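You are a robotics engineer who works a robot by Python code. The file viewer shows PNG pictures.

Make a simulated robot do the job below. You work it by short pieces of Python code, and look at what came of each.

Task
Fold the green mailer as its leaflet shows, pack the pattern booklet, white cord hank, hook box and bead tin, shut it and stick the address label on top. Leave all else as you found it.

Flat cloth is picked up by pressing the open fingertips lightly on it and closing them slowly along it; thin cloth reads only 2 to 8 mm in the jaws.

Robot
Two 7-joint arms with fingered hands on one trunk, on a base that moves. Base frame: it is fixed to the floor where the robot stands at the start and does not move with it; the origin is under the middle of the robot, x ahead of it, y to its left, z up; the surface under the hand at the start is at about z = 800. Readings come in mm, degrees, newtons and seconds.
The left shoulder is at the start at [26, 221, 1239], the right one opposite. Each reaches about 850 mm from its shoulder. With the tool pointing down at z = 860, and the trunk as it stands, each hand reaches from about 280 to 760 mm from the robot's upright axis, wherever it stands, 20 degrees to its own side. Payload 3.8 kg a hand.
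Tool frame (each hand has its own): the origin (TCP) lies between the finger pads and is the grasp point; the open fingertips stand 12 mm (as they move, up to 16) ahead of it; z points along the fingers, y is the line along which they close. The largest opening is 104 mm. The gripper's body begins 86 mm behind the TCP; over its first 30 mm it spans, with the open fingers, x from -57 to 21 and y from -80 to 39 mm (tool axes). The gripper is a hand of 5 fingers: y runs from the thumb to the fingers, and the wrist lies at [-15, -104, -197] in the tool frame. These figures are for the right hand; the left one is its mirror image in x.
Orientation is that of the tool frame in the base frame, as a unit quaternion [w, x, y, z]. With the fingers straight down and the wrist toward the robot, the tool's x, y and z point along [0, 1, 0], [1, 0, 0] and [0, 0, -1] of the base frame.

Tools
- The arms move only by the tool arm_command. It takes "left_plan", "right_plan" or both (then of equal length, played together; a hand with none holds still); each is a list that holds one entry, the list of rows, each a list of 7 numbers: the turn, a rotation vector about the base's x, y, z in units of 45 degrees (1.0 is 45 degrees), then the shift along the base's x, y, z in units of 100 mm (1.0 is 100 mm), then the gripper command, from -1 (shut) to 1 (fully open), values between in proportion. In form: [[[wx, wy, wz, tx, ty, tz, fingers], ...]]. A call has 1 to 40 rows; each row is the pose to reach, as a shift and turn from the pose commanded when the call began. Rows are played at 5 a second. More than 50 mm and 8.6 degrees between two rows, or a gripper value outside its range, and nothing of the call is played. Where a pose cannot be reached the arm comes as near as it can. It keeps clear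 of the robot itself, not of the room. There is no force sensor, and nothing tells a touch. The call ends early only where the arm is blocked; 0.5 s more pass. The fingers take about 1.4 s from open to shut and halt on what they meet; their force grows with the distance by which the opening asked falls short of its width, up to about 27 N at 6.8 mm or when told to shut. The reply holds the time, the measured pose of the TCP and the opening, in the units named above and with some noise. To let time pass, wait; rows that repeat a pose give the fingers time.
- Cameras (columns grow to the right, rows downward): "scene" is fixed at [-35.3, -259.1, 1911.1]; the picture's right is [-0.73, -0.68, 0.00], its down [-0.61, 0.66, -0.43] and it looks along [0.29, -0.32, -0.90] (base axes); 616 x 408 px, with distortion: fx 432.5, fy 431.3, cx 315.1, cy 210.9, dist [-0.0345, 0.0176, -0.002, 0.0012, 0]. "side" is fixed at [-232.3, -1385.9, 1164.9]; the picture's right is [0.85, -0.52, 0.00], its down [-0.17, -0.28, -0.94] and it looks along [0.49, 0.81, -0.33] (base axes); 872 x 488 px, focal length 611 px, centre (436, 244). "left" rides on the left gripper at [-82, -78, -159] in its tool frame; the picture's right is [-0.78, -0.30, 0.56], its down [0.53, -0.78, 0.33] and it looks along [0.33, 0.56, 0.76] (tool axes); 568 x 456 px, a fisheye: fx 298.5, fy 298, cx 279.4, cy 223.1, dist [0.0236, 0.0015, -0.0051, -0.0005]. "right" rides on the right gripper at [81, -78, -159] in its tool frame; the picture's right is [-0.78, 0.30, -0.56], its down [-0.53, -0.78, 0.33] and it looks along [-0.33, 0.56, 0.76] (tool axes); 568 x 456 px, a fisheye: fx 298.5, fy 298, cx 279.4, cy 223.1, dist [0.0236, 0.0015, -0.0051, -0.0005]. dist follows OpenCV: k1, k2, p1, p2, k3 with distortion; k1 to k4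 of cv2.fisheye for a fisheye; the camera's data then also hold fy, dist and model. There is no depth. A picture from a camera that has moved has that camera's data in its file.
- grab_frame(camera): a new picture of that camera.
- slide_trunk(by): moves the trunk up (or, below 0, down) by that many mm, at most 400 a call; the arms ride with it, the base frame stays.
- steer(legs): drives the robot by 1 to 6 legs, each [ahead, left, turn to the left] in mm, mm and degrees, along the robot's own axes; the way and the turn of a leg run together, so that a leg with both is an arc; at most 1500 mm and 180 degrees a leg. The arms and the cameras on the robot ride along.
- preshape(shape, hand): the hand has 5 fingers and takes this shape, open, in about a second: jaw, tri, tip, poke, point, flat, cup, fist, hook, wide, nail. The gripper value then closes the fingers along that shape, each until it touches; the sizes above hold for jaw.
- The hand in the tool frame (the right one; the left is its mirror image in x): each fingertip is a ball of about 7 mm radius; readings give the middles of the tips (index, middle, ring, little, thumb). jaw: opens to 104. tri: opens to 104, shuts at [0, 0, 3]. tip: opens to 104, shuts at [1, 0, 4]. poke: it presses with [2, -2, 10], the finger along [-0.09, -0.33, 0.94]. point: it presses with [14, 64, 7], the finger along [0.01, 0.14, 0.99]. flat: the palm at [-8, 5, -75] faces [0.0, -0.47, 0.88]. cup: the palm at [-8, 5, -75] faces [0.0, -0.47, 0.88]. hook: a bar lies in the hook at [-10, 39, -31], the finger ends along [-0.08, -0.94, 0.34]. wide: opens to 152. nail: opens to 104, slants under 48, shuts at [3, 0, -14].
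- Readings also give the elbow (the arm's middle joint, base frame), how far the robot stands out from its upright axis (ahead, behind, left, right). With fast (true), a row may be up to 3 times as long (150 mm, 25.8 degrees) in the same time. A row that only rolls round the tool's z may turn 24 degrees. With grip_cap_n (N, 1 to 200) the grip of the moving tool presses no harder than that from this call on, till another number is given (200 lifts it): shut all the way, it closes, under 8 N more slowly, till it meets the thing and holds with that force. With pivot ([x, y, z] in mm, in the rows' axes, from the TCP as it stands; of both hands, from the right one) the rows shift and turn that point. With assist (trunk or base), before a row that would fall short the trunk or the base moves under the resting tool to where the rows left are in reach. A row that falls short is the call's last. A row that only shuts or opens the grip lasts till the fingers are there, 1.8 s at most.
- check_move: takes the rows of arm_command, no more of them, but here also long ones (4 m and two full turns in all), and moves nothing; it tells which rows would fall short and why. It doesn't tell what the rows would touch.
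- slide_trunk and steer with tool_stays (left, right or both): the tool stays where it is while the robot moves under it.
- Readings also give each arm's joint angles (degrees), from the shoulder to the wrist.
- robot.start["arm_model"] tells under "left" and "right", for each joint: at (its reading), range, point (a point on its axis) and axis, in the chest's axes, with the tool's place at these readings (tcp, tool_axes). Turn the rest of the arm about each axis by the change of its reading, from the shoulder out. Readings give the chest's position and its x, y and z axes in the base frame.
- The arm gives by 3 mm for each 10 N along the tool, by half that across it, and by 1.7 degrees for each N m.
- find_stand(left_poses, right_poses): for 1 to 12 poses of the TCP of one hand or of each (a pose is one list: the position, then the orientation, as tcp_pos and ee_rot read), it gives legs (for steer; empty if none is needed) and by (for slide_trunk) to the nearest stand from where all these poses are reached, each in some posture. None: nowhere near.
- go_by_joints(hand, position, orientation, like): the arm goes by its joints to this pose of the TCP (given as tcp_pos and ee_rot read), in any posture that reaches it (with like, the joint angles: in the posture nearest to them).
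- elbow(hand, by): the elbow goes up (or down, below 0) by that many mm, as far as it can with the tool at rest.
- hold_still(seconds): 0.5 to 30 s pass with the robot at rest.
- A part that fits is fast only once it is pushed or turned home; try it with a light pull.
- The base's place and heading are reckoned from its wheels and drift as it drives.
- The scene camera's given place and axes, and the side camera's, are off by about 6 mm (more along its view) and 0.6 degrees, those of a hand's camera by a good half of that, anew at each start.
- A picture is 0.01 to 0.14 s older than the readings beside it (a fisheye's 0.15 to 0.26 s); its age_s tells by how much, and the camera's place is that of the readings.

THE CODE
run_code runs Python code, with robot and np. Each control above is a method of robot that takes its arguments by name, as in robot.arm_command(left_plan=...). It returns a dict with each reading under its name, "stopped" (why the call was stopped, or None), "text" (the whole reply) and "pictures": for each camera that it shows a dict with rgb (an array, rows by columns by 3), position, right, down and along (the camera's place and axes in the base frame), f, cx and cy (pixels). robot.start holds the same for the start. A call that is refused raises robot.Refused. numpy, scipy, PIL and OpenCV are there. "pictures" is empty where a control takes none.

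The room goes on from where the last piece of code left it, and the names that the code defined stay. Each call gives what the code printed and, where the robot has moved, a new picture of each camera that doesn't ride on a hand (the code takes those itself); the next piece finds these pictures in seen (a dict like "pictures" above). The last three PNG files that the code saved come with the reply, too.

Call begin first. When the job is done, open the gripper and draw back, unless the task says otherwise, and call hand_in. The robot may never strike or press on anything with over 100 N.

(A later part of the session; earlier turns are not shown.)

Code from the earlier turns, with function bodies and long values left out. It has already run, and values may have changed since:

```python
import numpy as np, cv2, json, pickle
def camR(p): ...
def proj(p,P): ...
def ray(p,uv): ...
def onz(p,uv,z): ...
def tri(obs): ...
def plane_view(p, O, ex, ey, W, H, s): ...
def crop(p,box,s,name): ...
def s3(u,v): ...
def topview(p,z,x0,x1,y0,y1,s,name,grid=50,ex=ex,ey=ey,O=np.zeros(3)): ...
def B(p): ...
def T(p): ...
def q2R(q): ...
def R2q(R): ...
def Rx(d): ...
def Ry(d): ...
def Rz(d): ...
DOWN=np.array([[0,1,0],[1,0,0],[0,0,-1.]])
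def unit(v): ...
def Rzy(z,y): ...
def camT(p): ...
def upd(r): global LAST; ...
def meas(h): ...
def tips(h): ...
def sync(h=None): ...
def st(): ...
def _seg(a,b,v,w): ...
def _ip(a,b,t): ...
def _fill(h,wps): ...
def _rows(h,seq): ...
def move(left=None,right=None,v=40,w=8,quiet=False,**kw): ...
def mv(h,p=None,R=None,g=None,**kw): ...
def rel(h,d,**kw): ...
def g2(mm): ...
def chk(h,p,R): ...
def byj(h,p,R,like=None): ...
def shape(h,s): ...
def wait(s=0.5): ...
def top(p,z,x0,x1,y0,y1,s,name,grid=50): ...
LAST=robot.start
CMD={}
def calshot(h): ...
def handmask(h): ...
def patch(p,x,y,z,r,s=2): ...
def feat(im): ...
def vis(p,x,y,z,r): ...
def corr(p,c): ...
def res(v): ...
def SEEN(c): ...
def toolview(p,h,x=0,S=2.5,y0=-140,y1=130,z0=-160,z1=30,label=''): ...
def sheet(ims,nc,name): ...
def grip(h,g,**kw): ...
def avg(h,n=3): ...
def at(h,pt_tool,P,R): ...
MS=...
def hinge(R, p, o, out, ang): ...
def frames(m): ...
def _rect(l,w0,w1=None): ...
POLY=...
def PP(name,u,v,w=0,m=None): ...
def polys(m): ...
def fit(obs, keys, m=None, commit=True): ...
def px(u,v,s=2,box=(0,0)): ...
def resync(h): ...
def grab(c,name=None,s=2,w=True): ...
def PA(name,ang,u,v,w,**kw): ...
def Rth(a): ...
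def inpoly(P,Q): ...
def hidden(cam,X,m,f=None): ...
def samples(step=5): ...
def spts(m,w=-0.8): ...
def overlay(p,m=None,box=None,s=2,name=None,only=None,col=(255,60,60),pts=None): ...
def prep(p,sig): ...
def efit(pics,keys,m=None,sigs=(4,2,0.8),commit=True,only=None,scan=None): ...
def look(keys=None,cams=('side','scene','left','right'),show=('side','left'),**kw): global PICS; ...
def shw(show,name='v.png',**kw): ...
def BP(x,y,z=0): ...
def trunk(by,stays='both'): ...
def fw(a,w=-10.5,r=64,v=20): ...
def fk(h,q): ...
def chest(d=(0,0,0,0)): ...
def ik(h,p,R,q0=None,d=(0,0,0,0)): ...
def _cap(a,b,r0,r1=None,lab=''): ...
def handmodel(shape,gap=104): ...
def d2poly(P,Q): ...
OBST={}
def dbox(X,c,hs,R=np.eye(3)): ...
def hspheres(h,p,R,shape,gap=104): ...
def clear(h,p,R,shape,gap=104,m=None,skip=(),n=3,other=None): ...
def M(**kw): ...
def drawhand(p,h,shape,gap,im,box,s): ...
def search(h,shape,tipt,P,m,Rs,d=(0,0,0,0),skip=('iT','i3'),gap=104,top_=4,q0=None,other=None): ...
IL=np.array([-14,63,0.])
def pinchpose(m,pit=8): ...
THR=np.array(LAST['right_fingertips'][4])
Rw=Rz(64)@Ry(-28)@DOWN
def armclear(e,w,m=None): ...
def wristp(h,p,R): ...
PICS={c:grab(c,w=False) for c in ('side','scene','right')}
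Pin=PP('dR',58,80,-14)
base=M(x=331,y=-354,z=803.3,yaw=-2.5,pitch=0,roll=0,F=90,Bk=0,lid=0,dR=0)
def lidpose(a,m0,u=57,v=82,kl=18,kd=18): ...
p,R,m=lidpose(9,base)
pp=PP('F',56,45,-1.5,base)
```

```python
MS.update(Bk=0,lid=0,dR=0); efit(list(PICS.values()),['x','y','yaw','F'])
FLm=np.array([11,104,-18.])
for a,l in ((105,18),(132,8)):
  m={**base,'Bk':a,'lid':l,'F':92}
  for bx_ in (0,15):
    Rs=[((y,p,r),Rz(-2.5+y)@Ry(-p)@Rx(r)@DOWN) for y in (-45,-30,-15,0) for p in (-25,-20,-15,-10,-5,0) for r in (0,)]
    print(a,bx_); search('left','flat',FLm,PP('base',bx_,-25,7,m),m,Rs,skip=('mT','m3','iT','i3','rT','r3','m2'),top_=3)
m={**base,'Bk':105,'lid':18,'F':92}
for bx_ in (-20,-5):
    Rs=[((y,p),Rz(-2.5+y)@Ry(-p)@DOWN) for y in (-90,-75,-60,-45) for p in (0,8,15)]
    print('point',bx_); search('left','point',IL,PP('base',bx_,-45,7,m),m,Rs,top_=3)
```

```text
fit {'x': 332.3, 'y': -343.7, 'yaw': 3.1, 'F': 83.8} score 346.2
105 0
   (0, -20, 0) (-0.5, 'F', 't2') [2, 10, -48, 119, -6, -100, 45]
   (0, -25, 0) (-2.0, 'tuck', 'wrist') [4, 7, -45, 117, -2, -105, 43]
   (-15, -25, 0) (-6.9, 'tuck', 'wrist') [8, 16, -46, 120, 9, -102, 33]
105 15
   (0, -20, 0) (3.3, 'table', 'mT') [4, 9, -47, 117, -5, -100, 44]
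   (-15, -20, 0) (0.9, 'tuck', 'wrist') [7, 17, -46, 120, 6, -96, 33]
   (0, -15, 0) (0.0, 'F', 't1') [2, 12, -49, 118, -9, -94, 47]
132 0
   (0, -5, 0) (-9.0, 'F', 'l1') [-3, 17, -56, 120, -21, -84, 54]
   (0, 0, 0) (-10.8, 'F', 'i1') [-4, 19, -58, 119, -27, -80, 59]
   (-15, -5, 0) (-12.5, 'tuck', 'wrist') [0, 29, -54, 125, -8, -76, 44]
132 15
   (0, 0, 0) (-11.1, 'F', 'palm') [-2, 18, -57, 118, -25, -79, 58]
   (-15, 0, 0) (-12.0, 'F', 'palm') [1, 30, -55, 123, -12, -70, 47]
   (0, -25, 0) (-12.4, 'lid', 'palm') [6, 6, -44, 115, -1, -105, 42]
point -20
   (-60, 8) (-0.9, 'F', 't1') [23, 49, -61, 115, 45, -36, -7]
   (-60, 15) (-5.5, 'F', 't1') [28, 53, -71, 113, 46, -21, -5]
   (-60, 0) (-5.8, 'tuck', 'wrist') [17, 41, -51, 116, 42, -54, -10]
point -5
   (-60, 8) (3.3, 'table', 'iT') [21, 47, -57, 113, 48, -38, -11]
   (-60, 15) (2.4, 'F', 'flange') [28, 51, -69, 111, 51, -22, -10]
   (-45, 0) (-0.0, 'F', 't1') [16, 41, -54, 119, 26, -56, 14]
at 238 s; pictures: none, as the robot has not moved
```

```python
move(right=[(CMD['right'][0]+[-35,-75,25],Rw)],quiet=True)
move(left=[([256,-396,875],Rz(-13)@Ry(-6)@DOWN),([272,-398,958],Rz(-13)@Ry(4)@DOWN)],v=10,w=2,quiet=True)
wait(3)
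MS.update(x=341.3,y=-355,z=885.8,yaw=-3.5,pitch=13.3,roll=-0.5,Bk=0,lid=2,F=85)
look(['x','y','z','yaw','pitch','roll','Bk','lid','F'],cams=('side','scene','right'),show=('scene','right'),scan={'yaw':np.arange(-9,2,.7)})
```

```text
fit {'x': 339.7, 'y': -357.1, 'z': 888.3, 'yaw': -4.1, 'pitch': 12.7, 'roll': 0.2, 'Bk': -3.2, 'lid': 3.9, 'F': 85.7} score 351.2
at 246 s; pictures: scene, side, v.png
```

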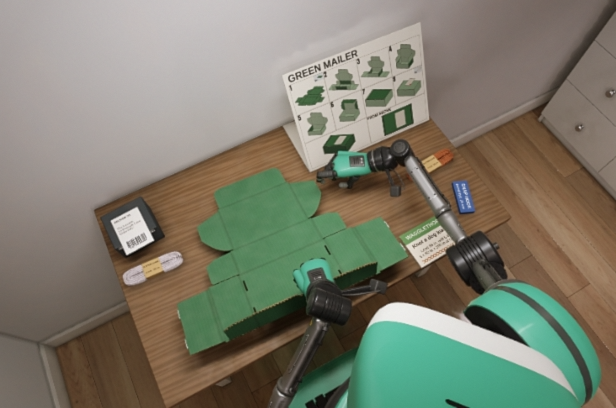

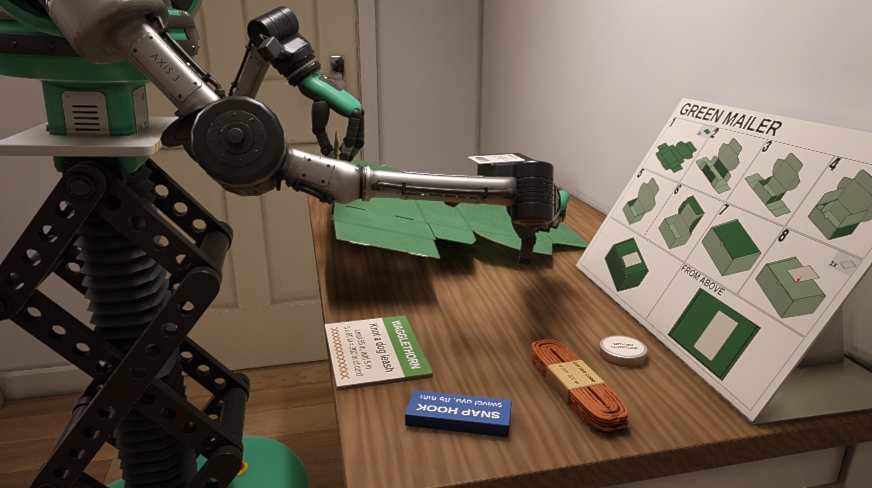

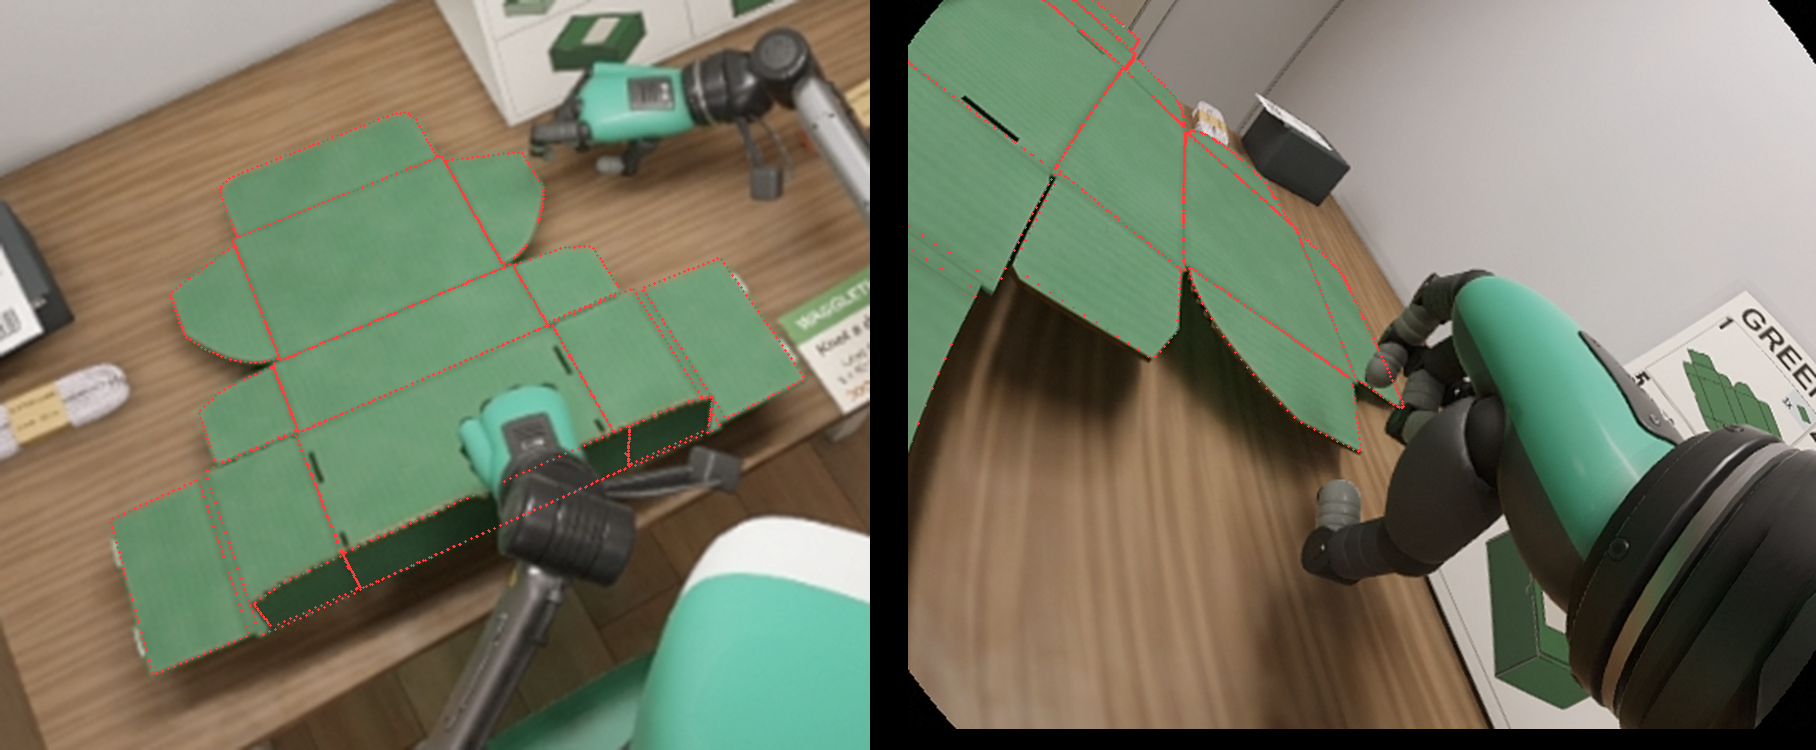

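```python
Rw=Rz(66)@Ry(-28)@DOWN
Pin=PP('dR',57,82,-13); Pout=PP('dR',88,76,-13)
move(right=[(at('right',THR,Pout,Rw),Rw)],v=20,quiet=True); move(right=[(at('right',THR,Pin,Rw),Rw)],v=8,quiet=True)
TH2=np.array([2.,-16.5,-15.5]); Pin2=PP('dR',58,82,-10)
move(right=[(at('right',TH2*.5+THR*.5,Pin*.5+Pin2*.5,Rw),Rw,g2(30)),(at('right',TH2,Pin2,Rw),Rw,g2(17)),(None,None)],v=4,quiet=True); print(LAST['right_fingertips'],LAST['right_finger_gap'],tips('right')[4].round(1),Pin2.round(1))
look(['x','y','z','yaw','pitch','Bk','lid','dR'],cams=('side','scene','right'),show=('scene','right'),sigs=(2,.8))
```

```text
[[4.3, 9.8, -16.6], [-8.7, -3.0, -57.7], [-24.6, -6.4, -64.4], [-36.7, -6.4, -70.4], [2.8, -12.0, -16.8]] 10.8 [ 555.2 -534.   826.6] [ 555.3 -538.   822.8]
fit {'x': 339.6, 'y': -359.4, 'z': 881.5, 'yaw': -4.6, 'pitch': 14.1, 'Bk': -2.8, 'lid': 6.9, 'dR': 3.0} score 288.5
at 251 s; pictures: scene, side, v.png
```

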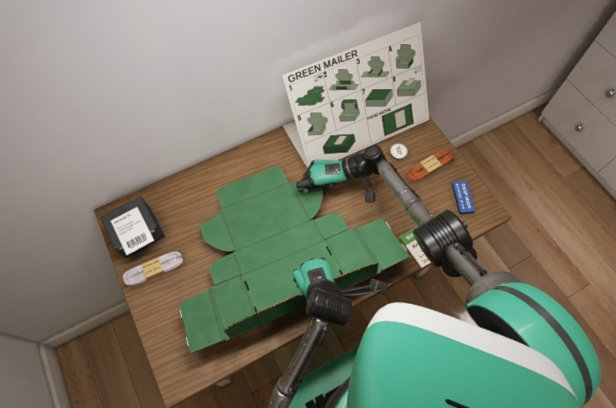

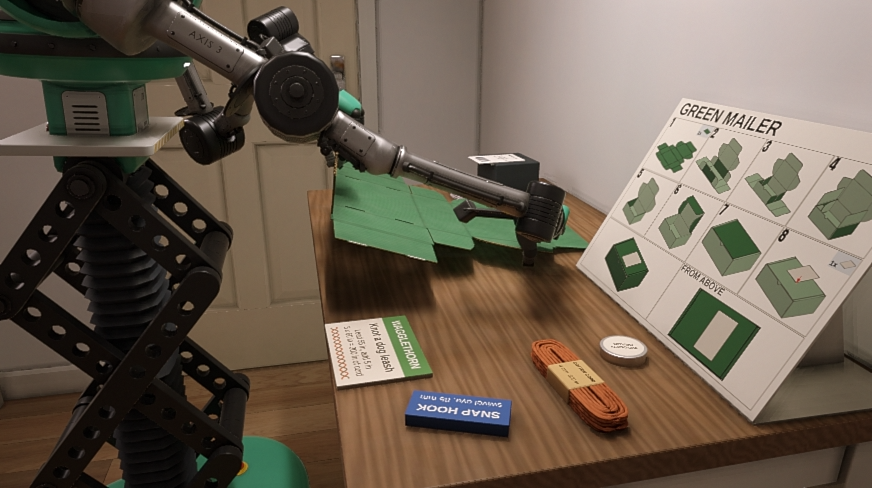

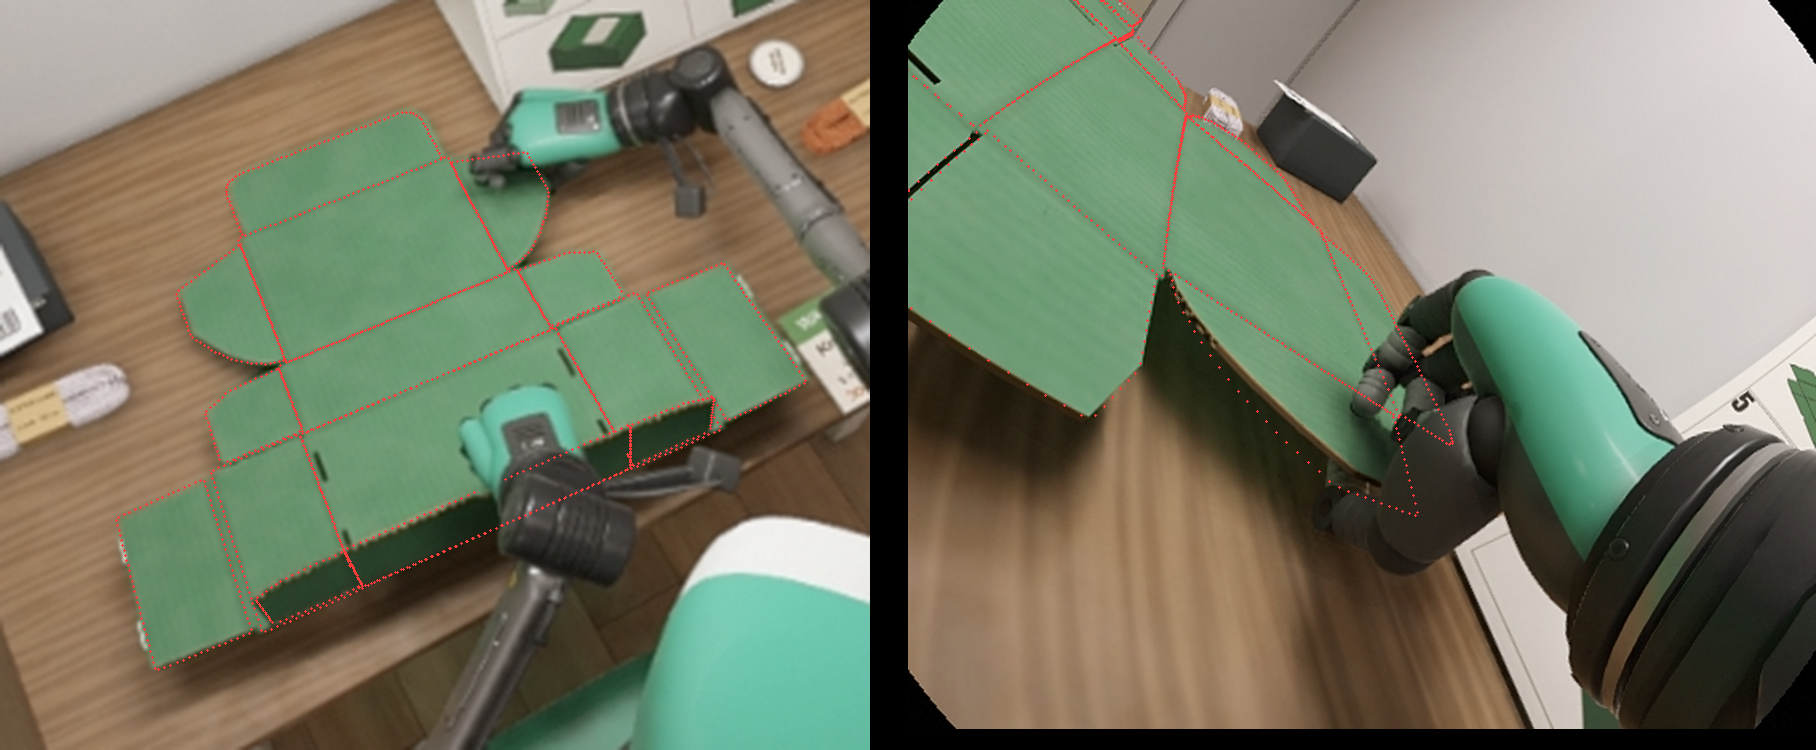

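```python
base=M(x=335,y=-352,z=803.3,yaw=-4.6,pitch=0,roll=0,F=90,Bk=0,lid=0,dR=0)
pp=PP('F',56,45,-1.5,base); print(pp)
move(left=[(pp+[9,0,50],Rz(-13.5)@Ry(-2)@DOWN),(pp+[0,0,0],Rz(-13.5)@Ry(-8)@DOWN)],v=8,w=2,quiet=True)
grip('left',g2(40)); move(left=[(pp+[0,0,55],Rz(-13.5)@Ry(-4)@DOWN)],v=20,quiet=True)
MS.update(base); MS.update(Bk=7,lid=4,dR=8,F=92)
look(['x','y','yaw','Bk','lid','dR','F'],show=('scene','right'))
```

```text
[ 255.23714209 -390.72785171  857.7       ]
fit {'x': 345.5, 'y': -357.4, 'yaw': -6.2, 'Bk': 4.3, 'lid': -0.9, 'dR': 19.2, 'F': 84.1} score 449.4
at 258 s; pictures: scene, side, v.png
```

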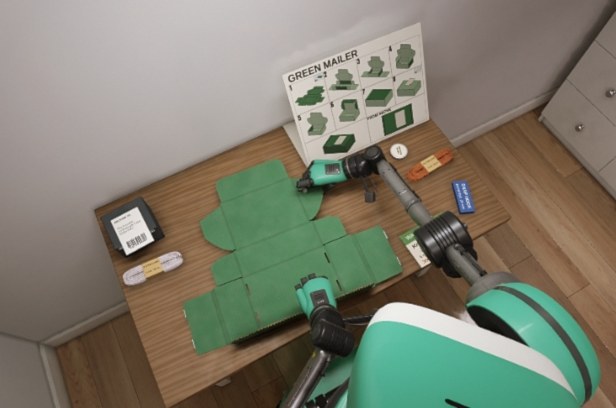

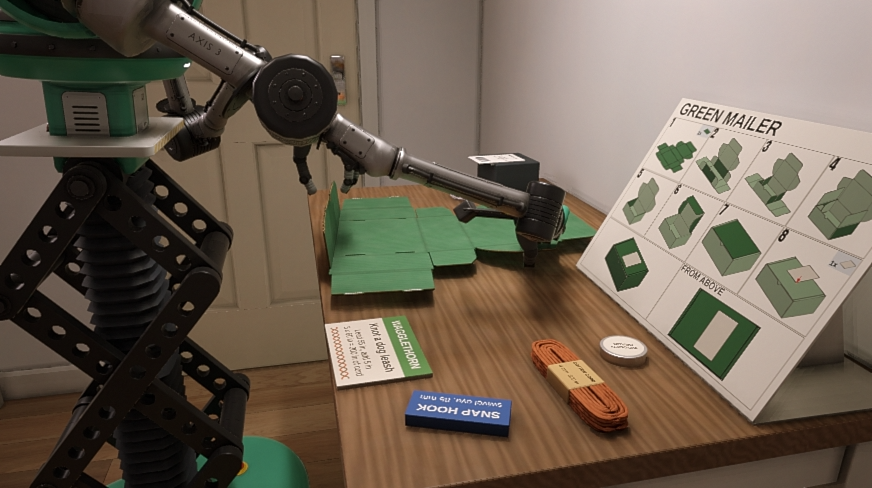

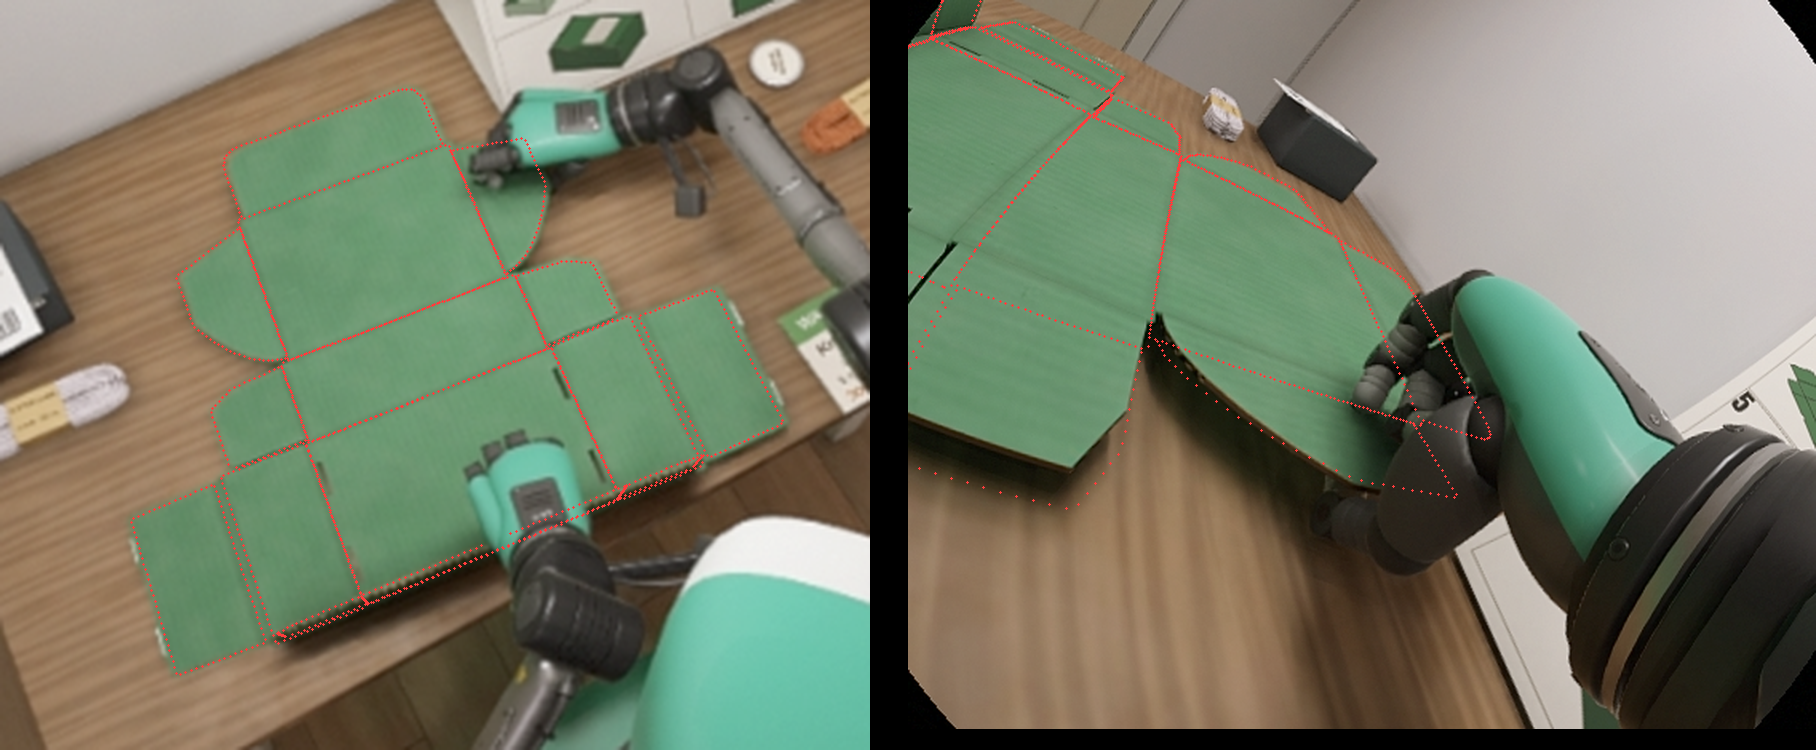

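```python
MS.update(pitch=-3,z=807,F=90,Bk=1)
efit(list(PICS.values()),['x','y','z','yaw','pitch','roll','Bk','lid','dR','F'],sigs=(2,.8))
base=M(z=803.3,pitch=0,roll=0)
RP=Rz(MS['yaw']-58)@Ry(-8)@DOWN
move(left=[([300,-340,960],Rz(-40)@DOWN)],quiet=True); shape('left','point')
Ph=PP('base',-5,-45,7,base); print(Ph,clear('left',at('left',IL,Ph,RP),RP,'point',m=base,skip=('iT','i3')))
move(left=[(at('left',IL,Ph+[0,0,110],RP),RP),(at('left',IL,Ph+[0,0,25],RP),RP)],v=25,quiet=True)
move(left=[(at('left',IL,Ph+[0,0,-10],RP),RP)],v=8); print(tips('left')[0].round(1))
MS.update(base); MS.update(Bk=7,lid=3)
look(['x','y','yaw','Bk','lid','dR','F'],show=('scene','right'),cams=('side','scene','right'))
```

```text
fit {'x': 342.5, 'y': -355.5, 'z': 813.8, 'yaw': -6.6, 'pitch': -1.8, 'roll': -2.5, 'Bk': -1.7, 'lid': 2.4, 'dR': 9.4, 'F': 86.9} score 571.7
[ 332.35293378 -399.57774299  810.3       ] [(3.3, 'table', 'iT'), (15.4, 'base', 'i2'), (17.5, 'F', 't1')]
left p [ 317.5 -336.   795.9] err [-0.8  1.2  4.4] ang 1.0 gap 0.0 point q [7, 34, -37, 109, 52, -49, -32] elb [ 18.  -3. 999.]
right p [ 565.5 -518.   818. ] err [-0.5  0.8  1.1] ang 0.2 gap 16.8 nail q [52, 11, -12, 21, 88, -67, -102] elb [ 213. -651. 1078.]
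[ 332.5 -400.   806.8]
fit {'x': 343.7, 'y': -355.5, 'yaw': -6.8, 'Bk': 6.4, 'lid': 2.2, 'dR': 10.9, 'F': 86.0} score 349.5
at 265 s; pictures: scene, side, v.png
```

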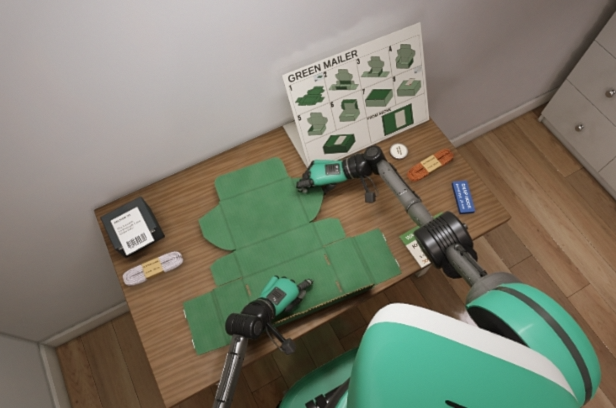

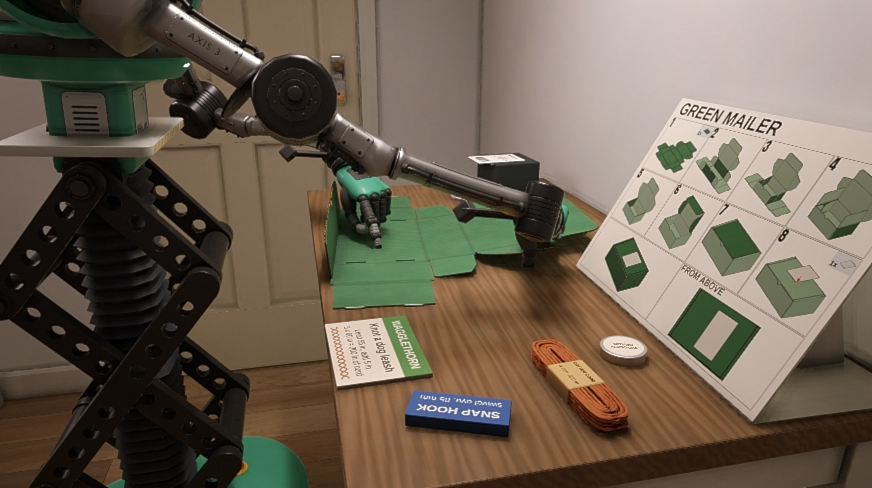

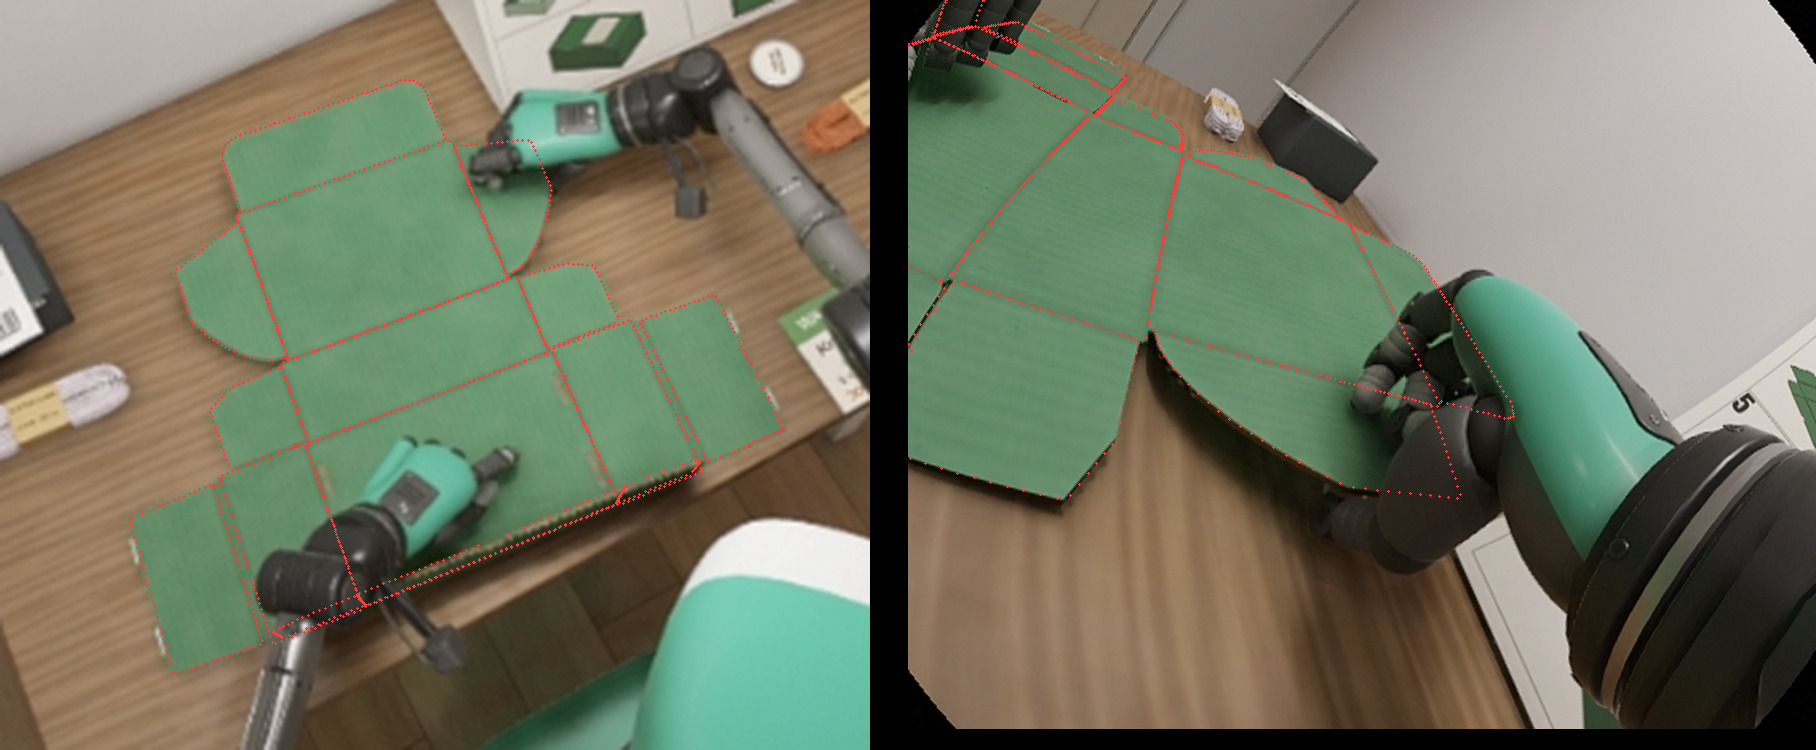

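```python
THR=np.array(LAST['right_fingertips'][4]); Rd,pd=frames(MS)['dR']; loc=(tips('right')[4]-pd)@Rd; print(THR,loc)
def lidpose(a,m0,u=54,v=76,kl=15,kd=18):
    f=min(1,a/36); m={**m0,'Bk':a,'lid':kl*f,'dR':10+(kd-10)*f}; P=PP('dR',u,v,-10.5,m)
    R=Rz(m0['yaw'])@Ry(-min((a+kl*f-9)*0.78,70))@Rz(72)@Ry(-28)@DOWN; return at('right',THR,P,R),R,m
q=None
for a in (8,20,40,60,80,100):
    p,R,m=lidpose(a,MS); q,e,pts=ik('right',p,R,q); print(a,p.round(),q.round().astype(int).tolist(),round(e),clear('right',p,R,'nail',17,m,('tT','t3','iT','i3'),2),clear('left',*meas('left'),'point',0,m,('iT','i3','i2'),2)[1])
move(right=[lidpose(a,MS)[:2] for a in (10,15,20,25,30,35,40)],v=20)
MS.update(lidpose(40,MS)[2])
look(['x','y','yaw','Bk','lid','dR','F'],show=('scene','right'),cams=('side','scene','right'))
```

```text
[  1.4 -17.5 -15.1] [ 48.46409836  78.47975106 -10.2032666 ]
8 [ 562. -523.  825.] [44, 14, -12, 36, 88, -66, -96] 0 [(0.1, 'dR', 't2'), (16.7, 'table', 't2')] (11.8, 'base', 't2')
20 [ 549. -522.  866.] [30, 17, -9, 63, 88, -61, -96] 0 [(0.7, 'dR', 't2'), (21.0, 'lid', 'i2')] (11.8, 'base', 't2')
40 [ 509. -516.  920.] [13, 17, -2, 89, 89, -56, -107] 0 [(-2.8, 'dR', 'r2'), (22.2, 'lid', 'i2')] (11.8, 'base', 't2')
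60 [ 463. -511.  948.] [0, 14, 3, 102, 94, -54, -124] 0 [(-5.4, 'dR', 'r2'), (20.8, 'lid', 'i2')] (11.8, 'base', 't2')
80 [ 410. -505.  959.] [-12, 7, 8, 110, 101, -58, -147] 0 [(-8.1, 'dR', 'r2'), (19.4, 'lid', 'i2')] (11.8, 'base', 't2')
100 [ 358. -498.  950.] [-22, 4, 9, 116, 104, -60, -156] 0 [(-10.4, 'dR', 'r1'), (13.3, 'lid', 'i2')] (11.8, 'base', 't2')
left p [ 317.9 -339.2  796.7] err [-0.4 -2.   5.2] ang 1.3 gap 0.0 point q [7, 34, -37, 109, 52, -49, -32] elb [  16.   -5. 1000.]
right p [ 506.4 -517.   921.4] err [-2.4 -0.7  1.7] ang 0.3 gap 16.4 nail q [12, 20, -5, 89, 93, -53, -108] elb [  51. -697.  980.]
fit {'x': 341.7, 'y': -356.5, 'yaw': -7.7, 'Bk': 41.9, 'lid': 9.6, 'dR': 19.2, 'F': 85.6} score 350.9
at 268 s; pictures: scene, side, v.png
```

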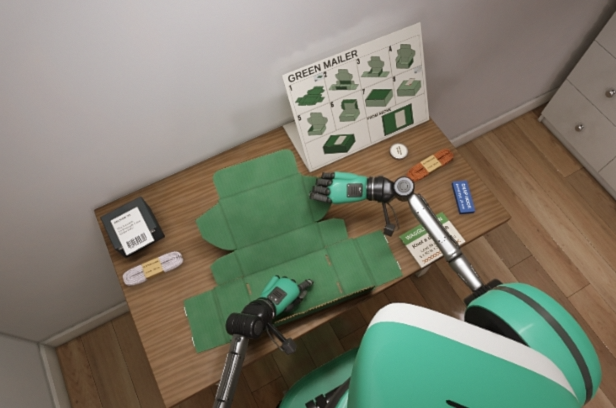

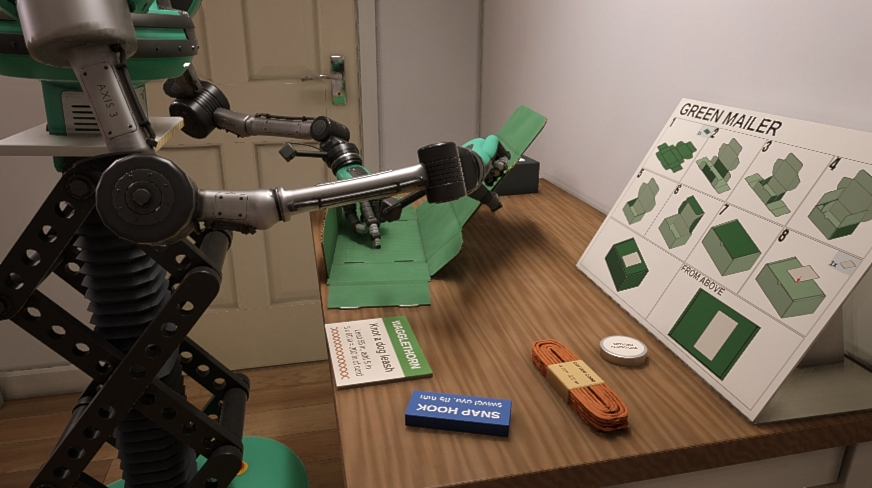

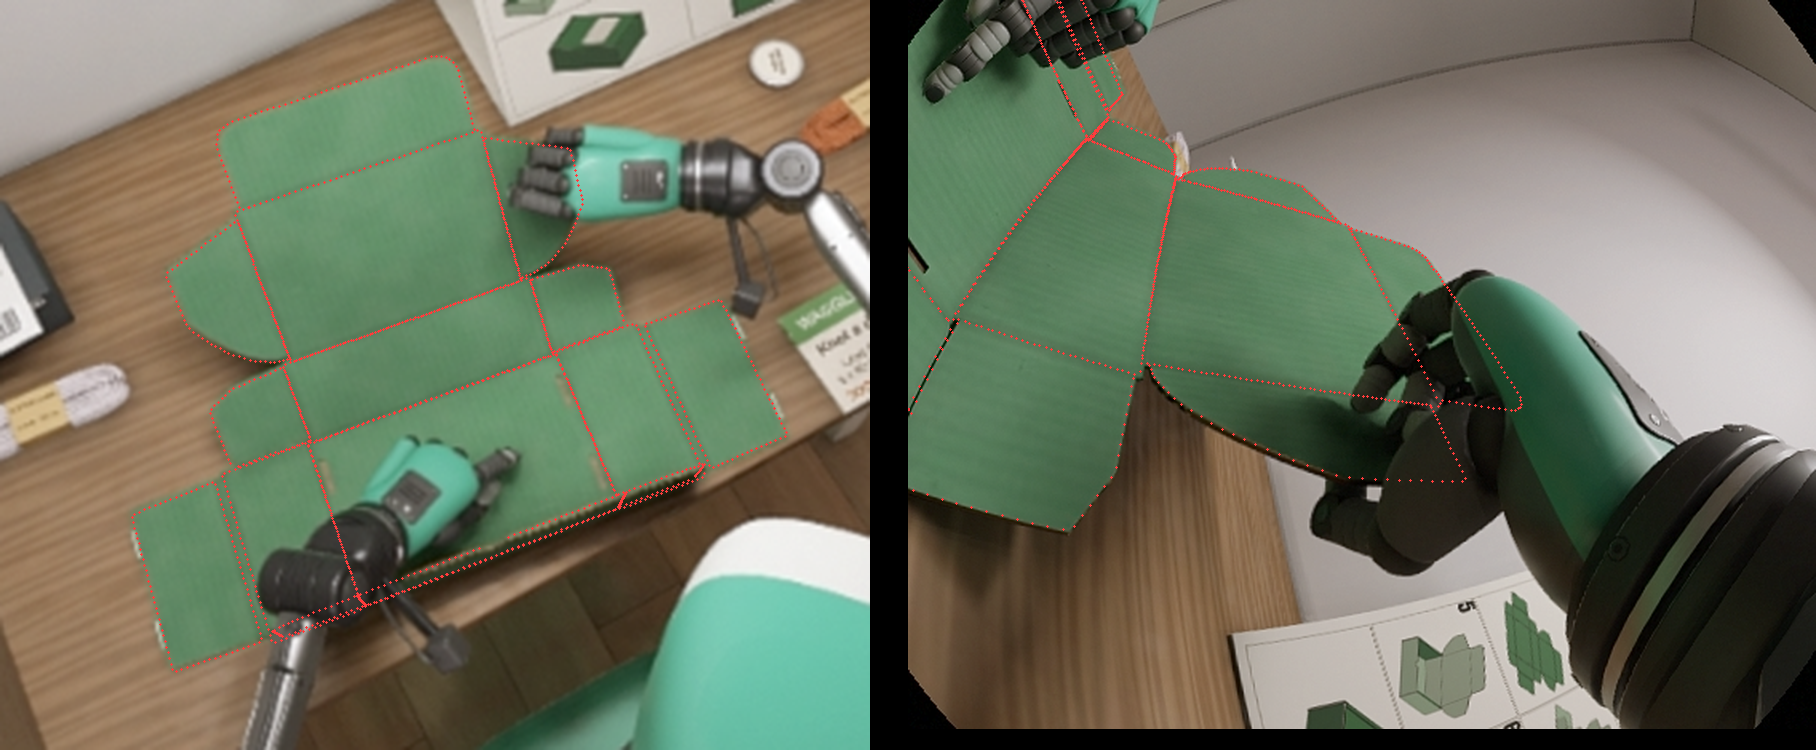

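```python
def lidpose(a,m0,u=55,v=78,kl=13,kd=21):
    m={**m0,'Bk':a,'lid':kl,'dR':kd}; P=PP('dR',u,v,-10.5,m)
    R=Rz(m0['yaw'])@Ry(-min(36+(a-40)*0.85,80))@Rz(74)@Ry(-28)@DOWN; return at('right',THR,P,R),R,m
q=None
for a in (50,70,90,105):
    p,R,m=lidpose(a,MS); q,e,pts=ik('right',p,R,q); print(a,p.round(),q.round().astype(int).tolist(),round(e),clear('right',p,R,'nail',17,m,('tT','t3','iT','i3'),5)[::2],clear('left',*meas('left'),'point',0,m,('iT','i3','i2'),3)[1:])
move(right=[lidpose(a,MS)[:2] for a in (46,52,58,64,70,75)],v=20)
MS.update(lidpose(75,MS)[2])
look(['x','y','yaw','Bk','lid','dR'],show=('scene','right'),cams=('side','scene','right'))
```

```text
50 [ 482. -517.  938.] [6, 20, -2, 97, 94, -52, -116] 0 [(-2.6, 'dR', 'r2'), (50.9, 'tuck', 'r1'), (85.7, 'Bk', 't2')] [(12.5, 'base', 't2'), (16.6, 'F', 'flange')]
70 [ 431. -510.  958.] [-7, 14, 4, 108, 100, -52, -138] 0 [(-4.3, 'dR', 'r2'), (48.8, 'tuck', 'r1'), (69.1, 'eBR', 't2')] [(12.5, 'base', 't2'), (16.6, 'F', 'flange')]
90 [ 377. -503.  960.] [-18, 5, 8, 112, 108, -60, -166] 0 [(-6.1, 'dR', 'r2'), (34.2, 'iR', 'cam'), (46.9, 'tuck', 'r1')] [(12.5, 'base', 't2'), (16.6, 'F', 'flange')]
105 [ 339. -498.  947.] [-23, -7, 15, 114, 102, -72, -170] 0 [(-8.7, 'dR', 'r2'), (32.8, 'table', 'cam'), (39.3, 'tuck', 'r1')] [(12.5, 'base', 't2'), (16.6, 'F', 'flange')]
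left p [ 317.4 -339.   796.9] err [-0.9 -1.8  5.4] ang 1.3 gap 0.0 point q [7, 34, -37, 109, 52, -49, -32] elb [  16.   -5. 1000.]
right p [ 417.5 -508.2  960.1] err [-0.3  0.2 -0.4] ang 0.6 gap 16.6 nail q [-11, 13, 4, 110, 102, -53, -145] elb [ -62. -665.  966.]
fit {'x': 343.3, 'y': -356.2, 'yaw': -10.2, 'Bk': 78.5, 'lid': 6.2, 'dR': 15.4} score 392.1
at 270 s; pictures: scene, side, v.png
```

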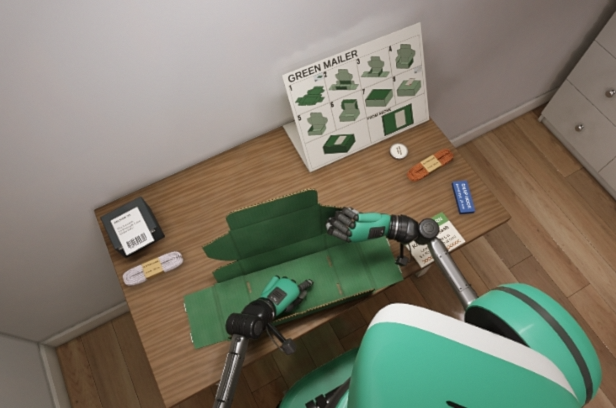

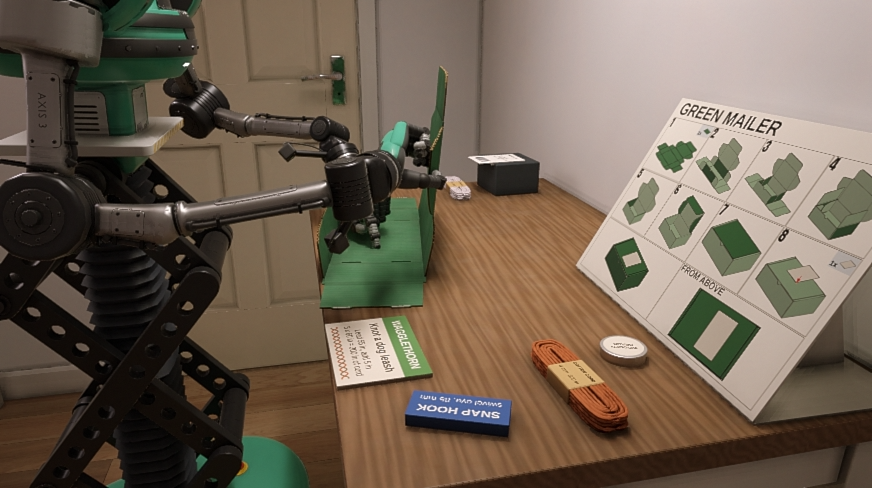

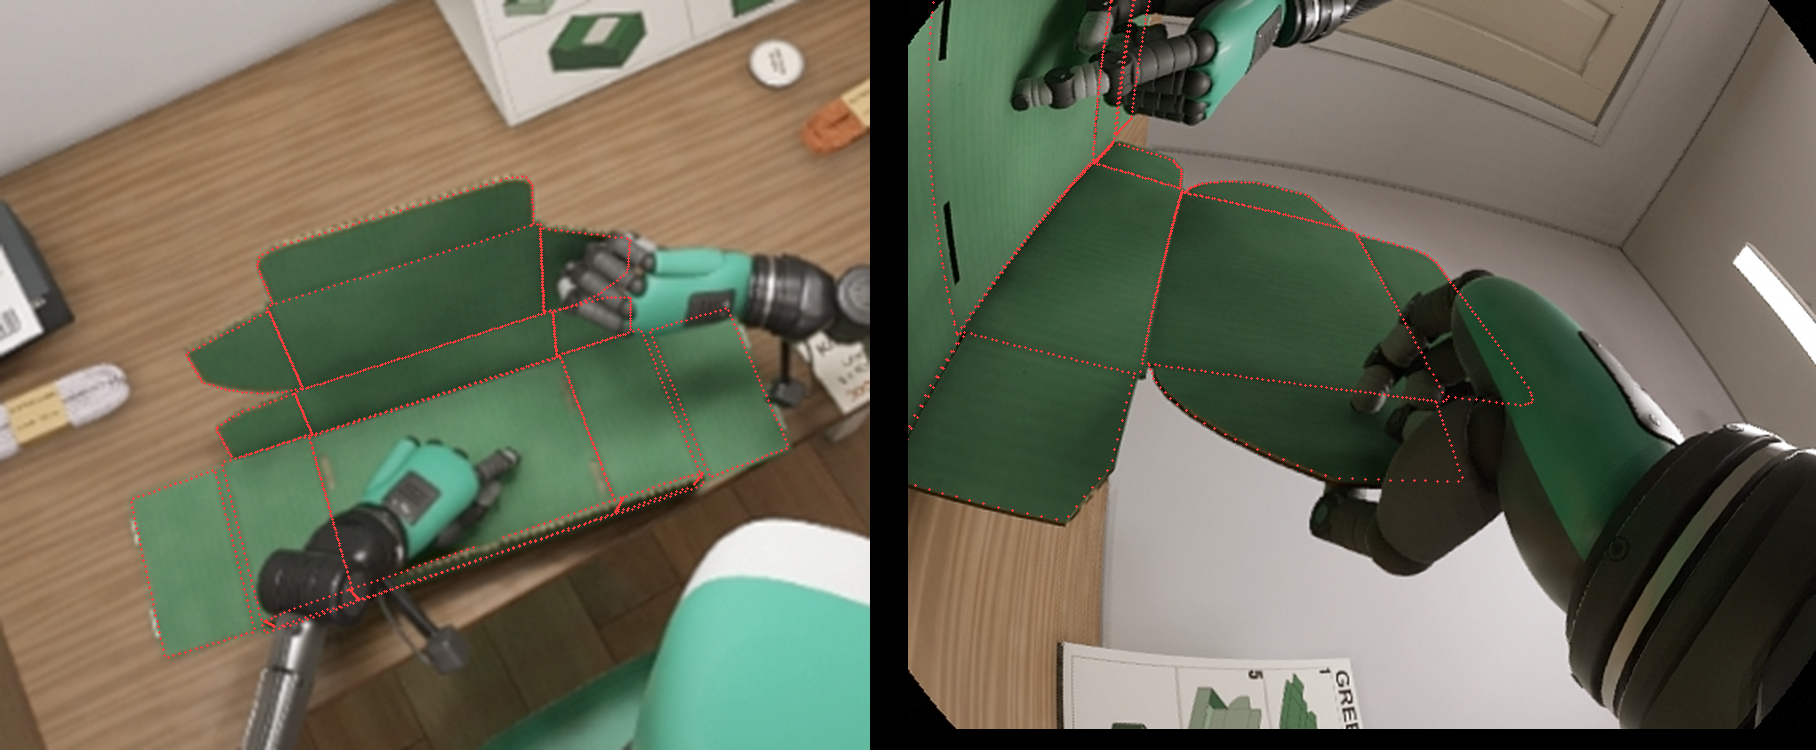

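```python
def lidpose(a,m0,u=56,v=78,kl=7,kd=17):
    m={**m0,'Bk':a,'lid':kl,'dR':kd}; P=PP('dR',u,v,-10.5,m)
    R=Rz(m0['yaw'])@Ry(-min(66+(a-78)*0.4,78))@Rz(77)@Ry(-28-(a-78)*0.25)@DOWN; return at('right',THR,P,R),R,m
q=None
for a in (85,100,108,115,120,130):
    p,R,m=lidpose(a,MS); q,e,pts=ik('right',p,R,q); print(a,p.round(),q.round().astype(int).tolist(),round(e),clear('right',p,R,'nail',17,m,('tT','t3','iT','i3'),3),[c for c in clear('left',*meas('left'),'point',0,m,('iT','i3','i2'),8) if c[1] in('lid','tuck','dL','Bk','eBL')][:1])
```

```text
85 [ 396. -509.  962.] [-15, 13, 6, 113, 103, -54, -150] 0 [(-4.5, 'dR', 'r2'), (23.9, 'lid', 'i2'), (47.6, 'tuck', 'r1')] [(56.9, 'Bk', 'l1')]
100 [ 355. -502.  957.] [-21, 10, 8, 114, 109, -61, -163] 0 [(-8.7, 'dR', 'r2'), (24.3, 'lid', 'i2'), (40.9, 'iR', 'cam')] [(33.7, 'lid', 'palm')]
108 [ 334. -498.  949.] [-23, 7, 9, 113, 110, -66, -170] 0 [(-9.3, 'dR', 'r2'), (24.2, 'lid', 'i2'), (29.5, 'iR', 'cam')] [(18.9, 'lid', 'palm')]
115 [ 317. -495.  941.] [-23, -3, 15, 113, 104, -77, -170] 0 [(-7.6, 'dR', 'r2'), (23.0, 'lid', 'i2'), (28.1, 'iR', 'cam')] [(5.6, 'lid', 'palm')]
120 [ 305. -493.  933.] [-21, -14, 22, 112, 96, -89, -170] 0 [(-7.7, 'dR', 'm2'), (22.1, 'lid', 'i2'), (28.9, 'iR', 'cam')] [(-4.1, 'lid', 'palm')]
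130 [ 284. -489.  916.] [-18, -21, 29, 111, 91, -100, -170] 8 [(-9.8, 'dR', 'm2'), (20.0, 'lid', 'i2'), (34.9, 'iR', 'cam')] [(-33.1, 'dL', 'flange')]
at 270 s; pictures: none, as the robot has not moved
```

```python
def lidpose(a,m0,u=57,v=78,kl=7,kd=17):
    m={**m0,'Bk':a,'lid':kl,'dR':kd}; P=PP('dR',u,v,-10.5,m)
    R=Rz(m0['yaw'])@Ry(-min(66+(a-78)*0.3,74))@Rz(77)@Ry(-28-(a-78)*0.3)@DOWN; return at('right',THR,P,R),R,m
move(right=[lidpose(a,M(yaw=MS['yaw']-(a-78)*0.05))[:2] for a in (84,90,96,102,108,114)],v=20)
MS.update(lidpose(112,MS)[2]); MS['yaw']-=1.5
look(['x','y','yaw','Bk','lid','dR'],show=('scene','side'),cams=('side','scene','right'))
```

```text
left p [ 317.4 -339.2  797.2] err [-0.9 -2.   5.7] ang 1.4 gap 0.1 point q [7, 34, -37, 109, 52, -48, -32] elb [  16.   -5. 1000.]
right p [ 313.9 -494.4  945.5] err [0.  0.6 3.5] ang 1.8 gap 17.2 nail q [-27, 11, 7, 115, 115, -63, -172] elb [-145. -659.  986.]
fit {'x': 346.2, 'y': -360.3, 'yaw': -15.8, 'Bk': 122.0, 'lid': -17.4, 'dR': 10.1} score 365.9
at 273 s; pictures: scene, side, v.png
```

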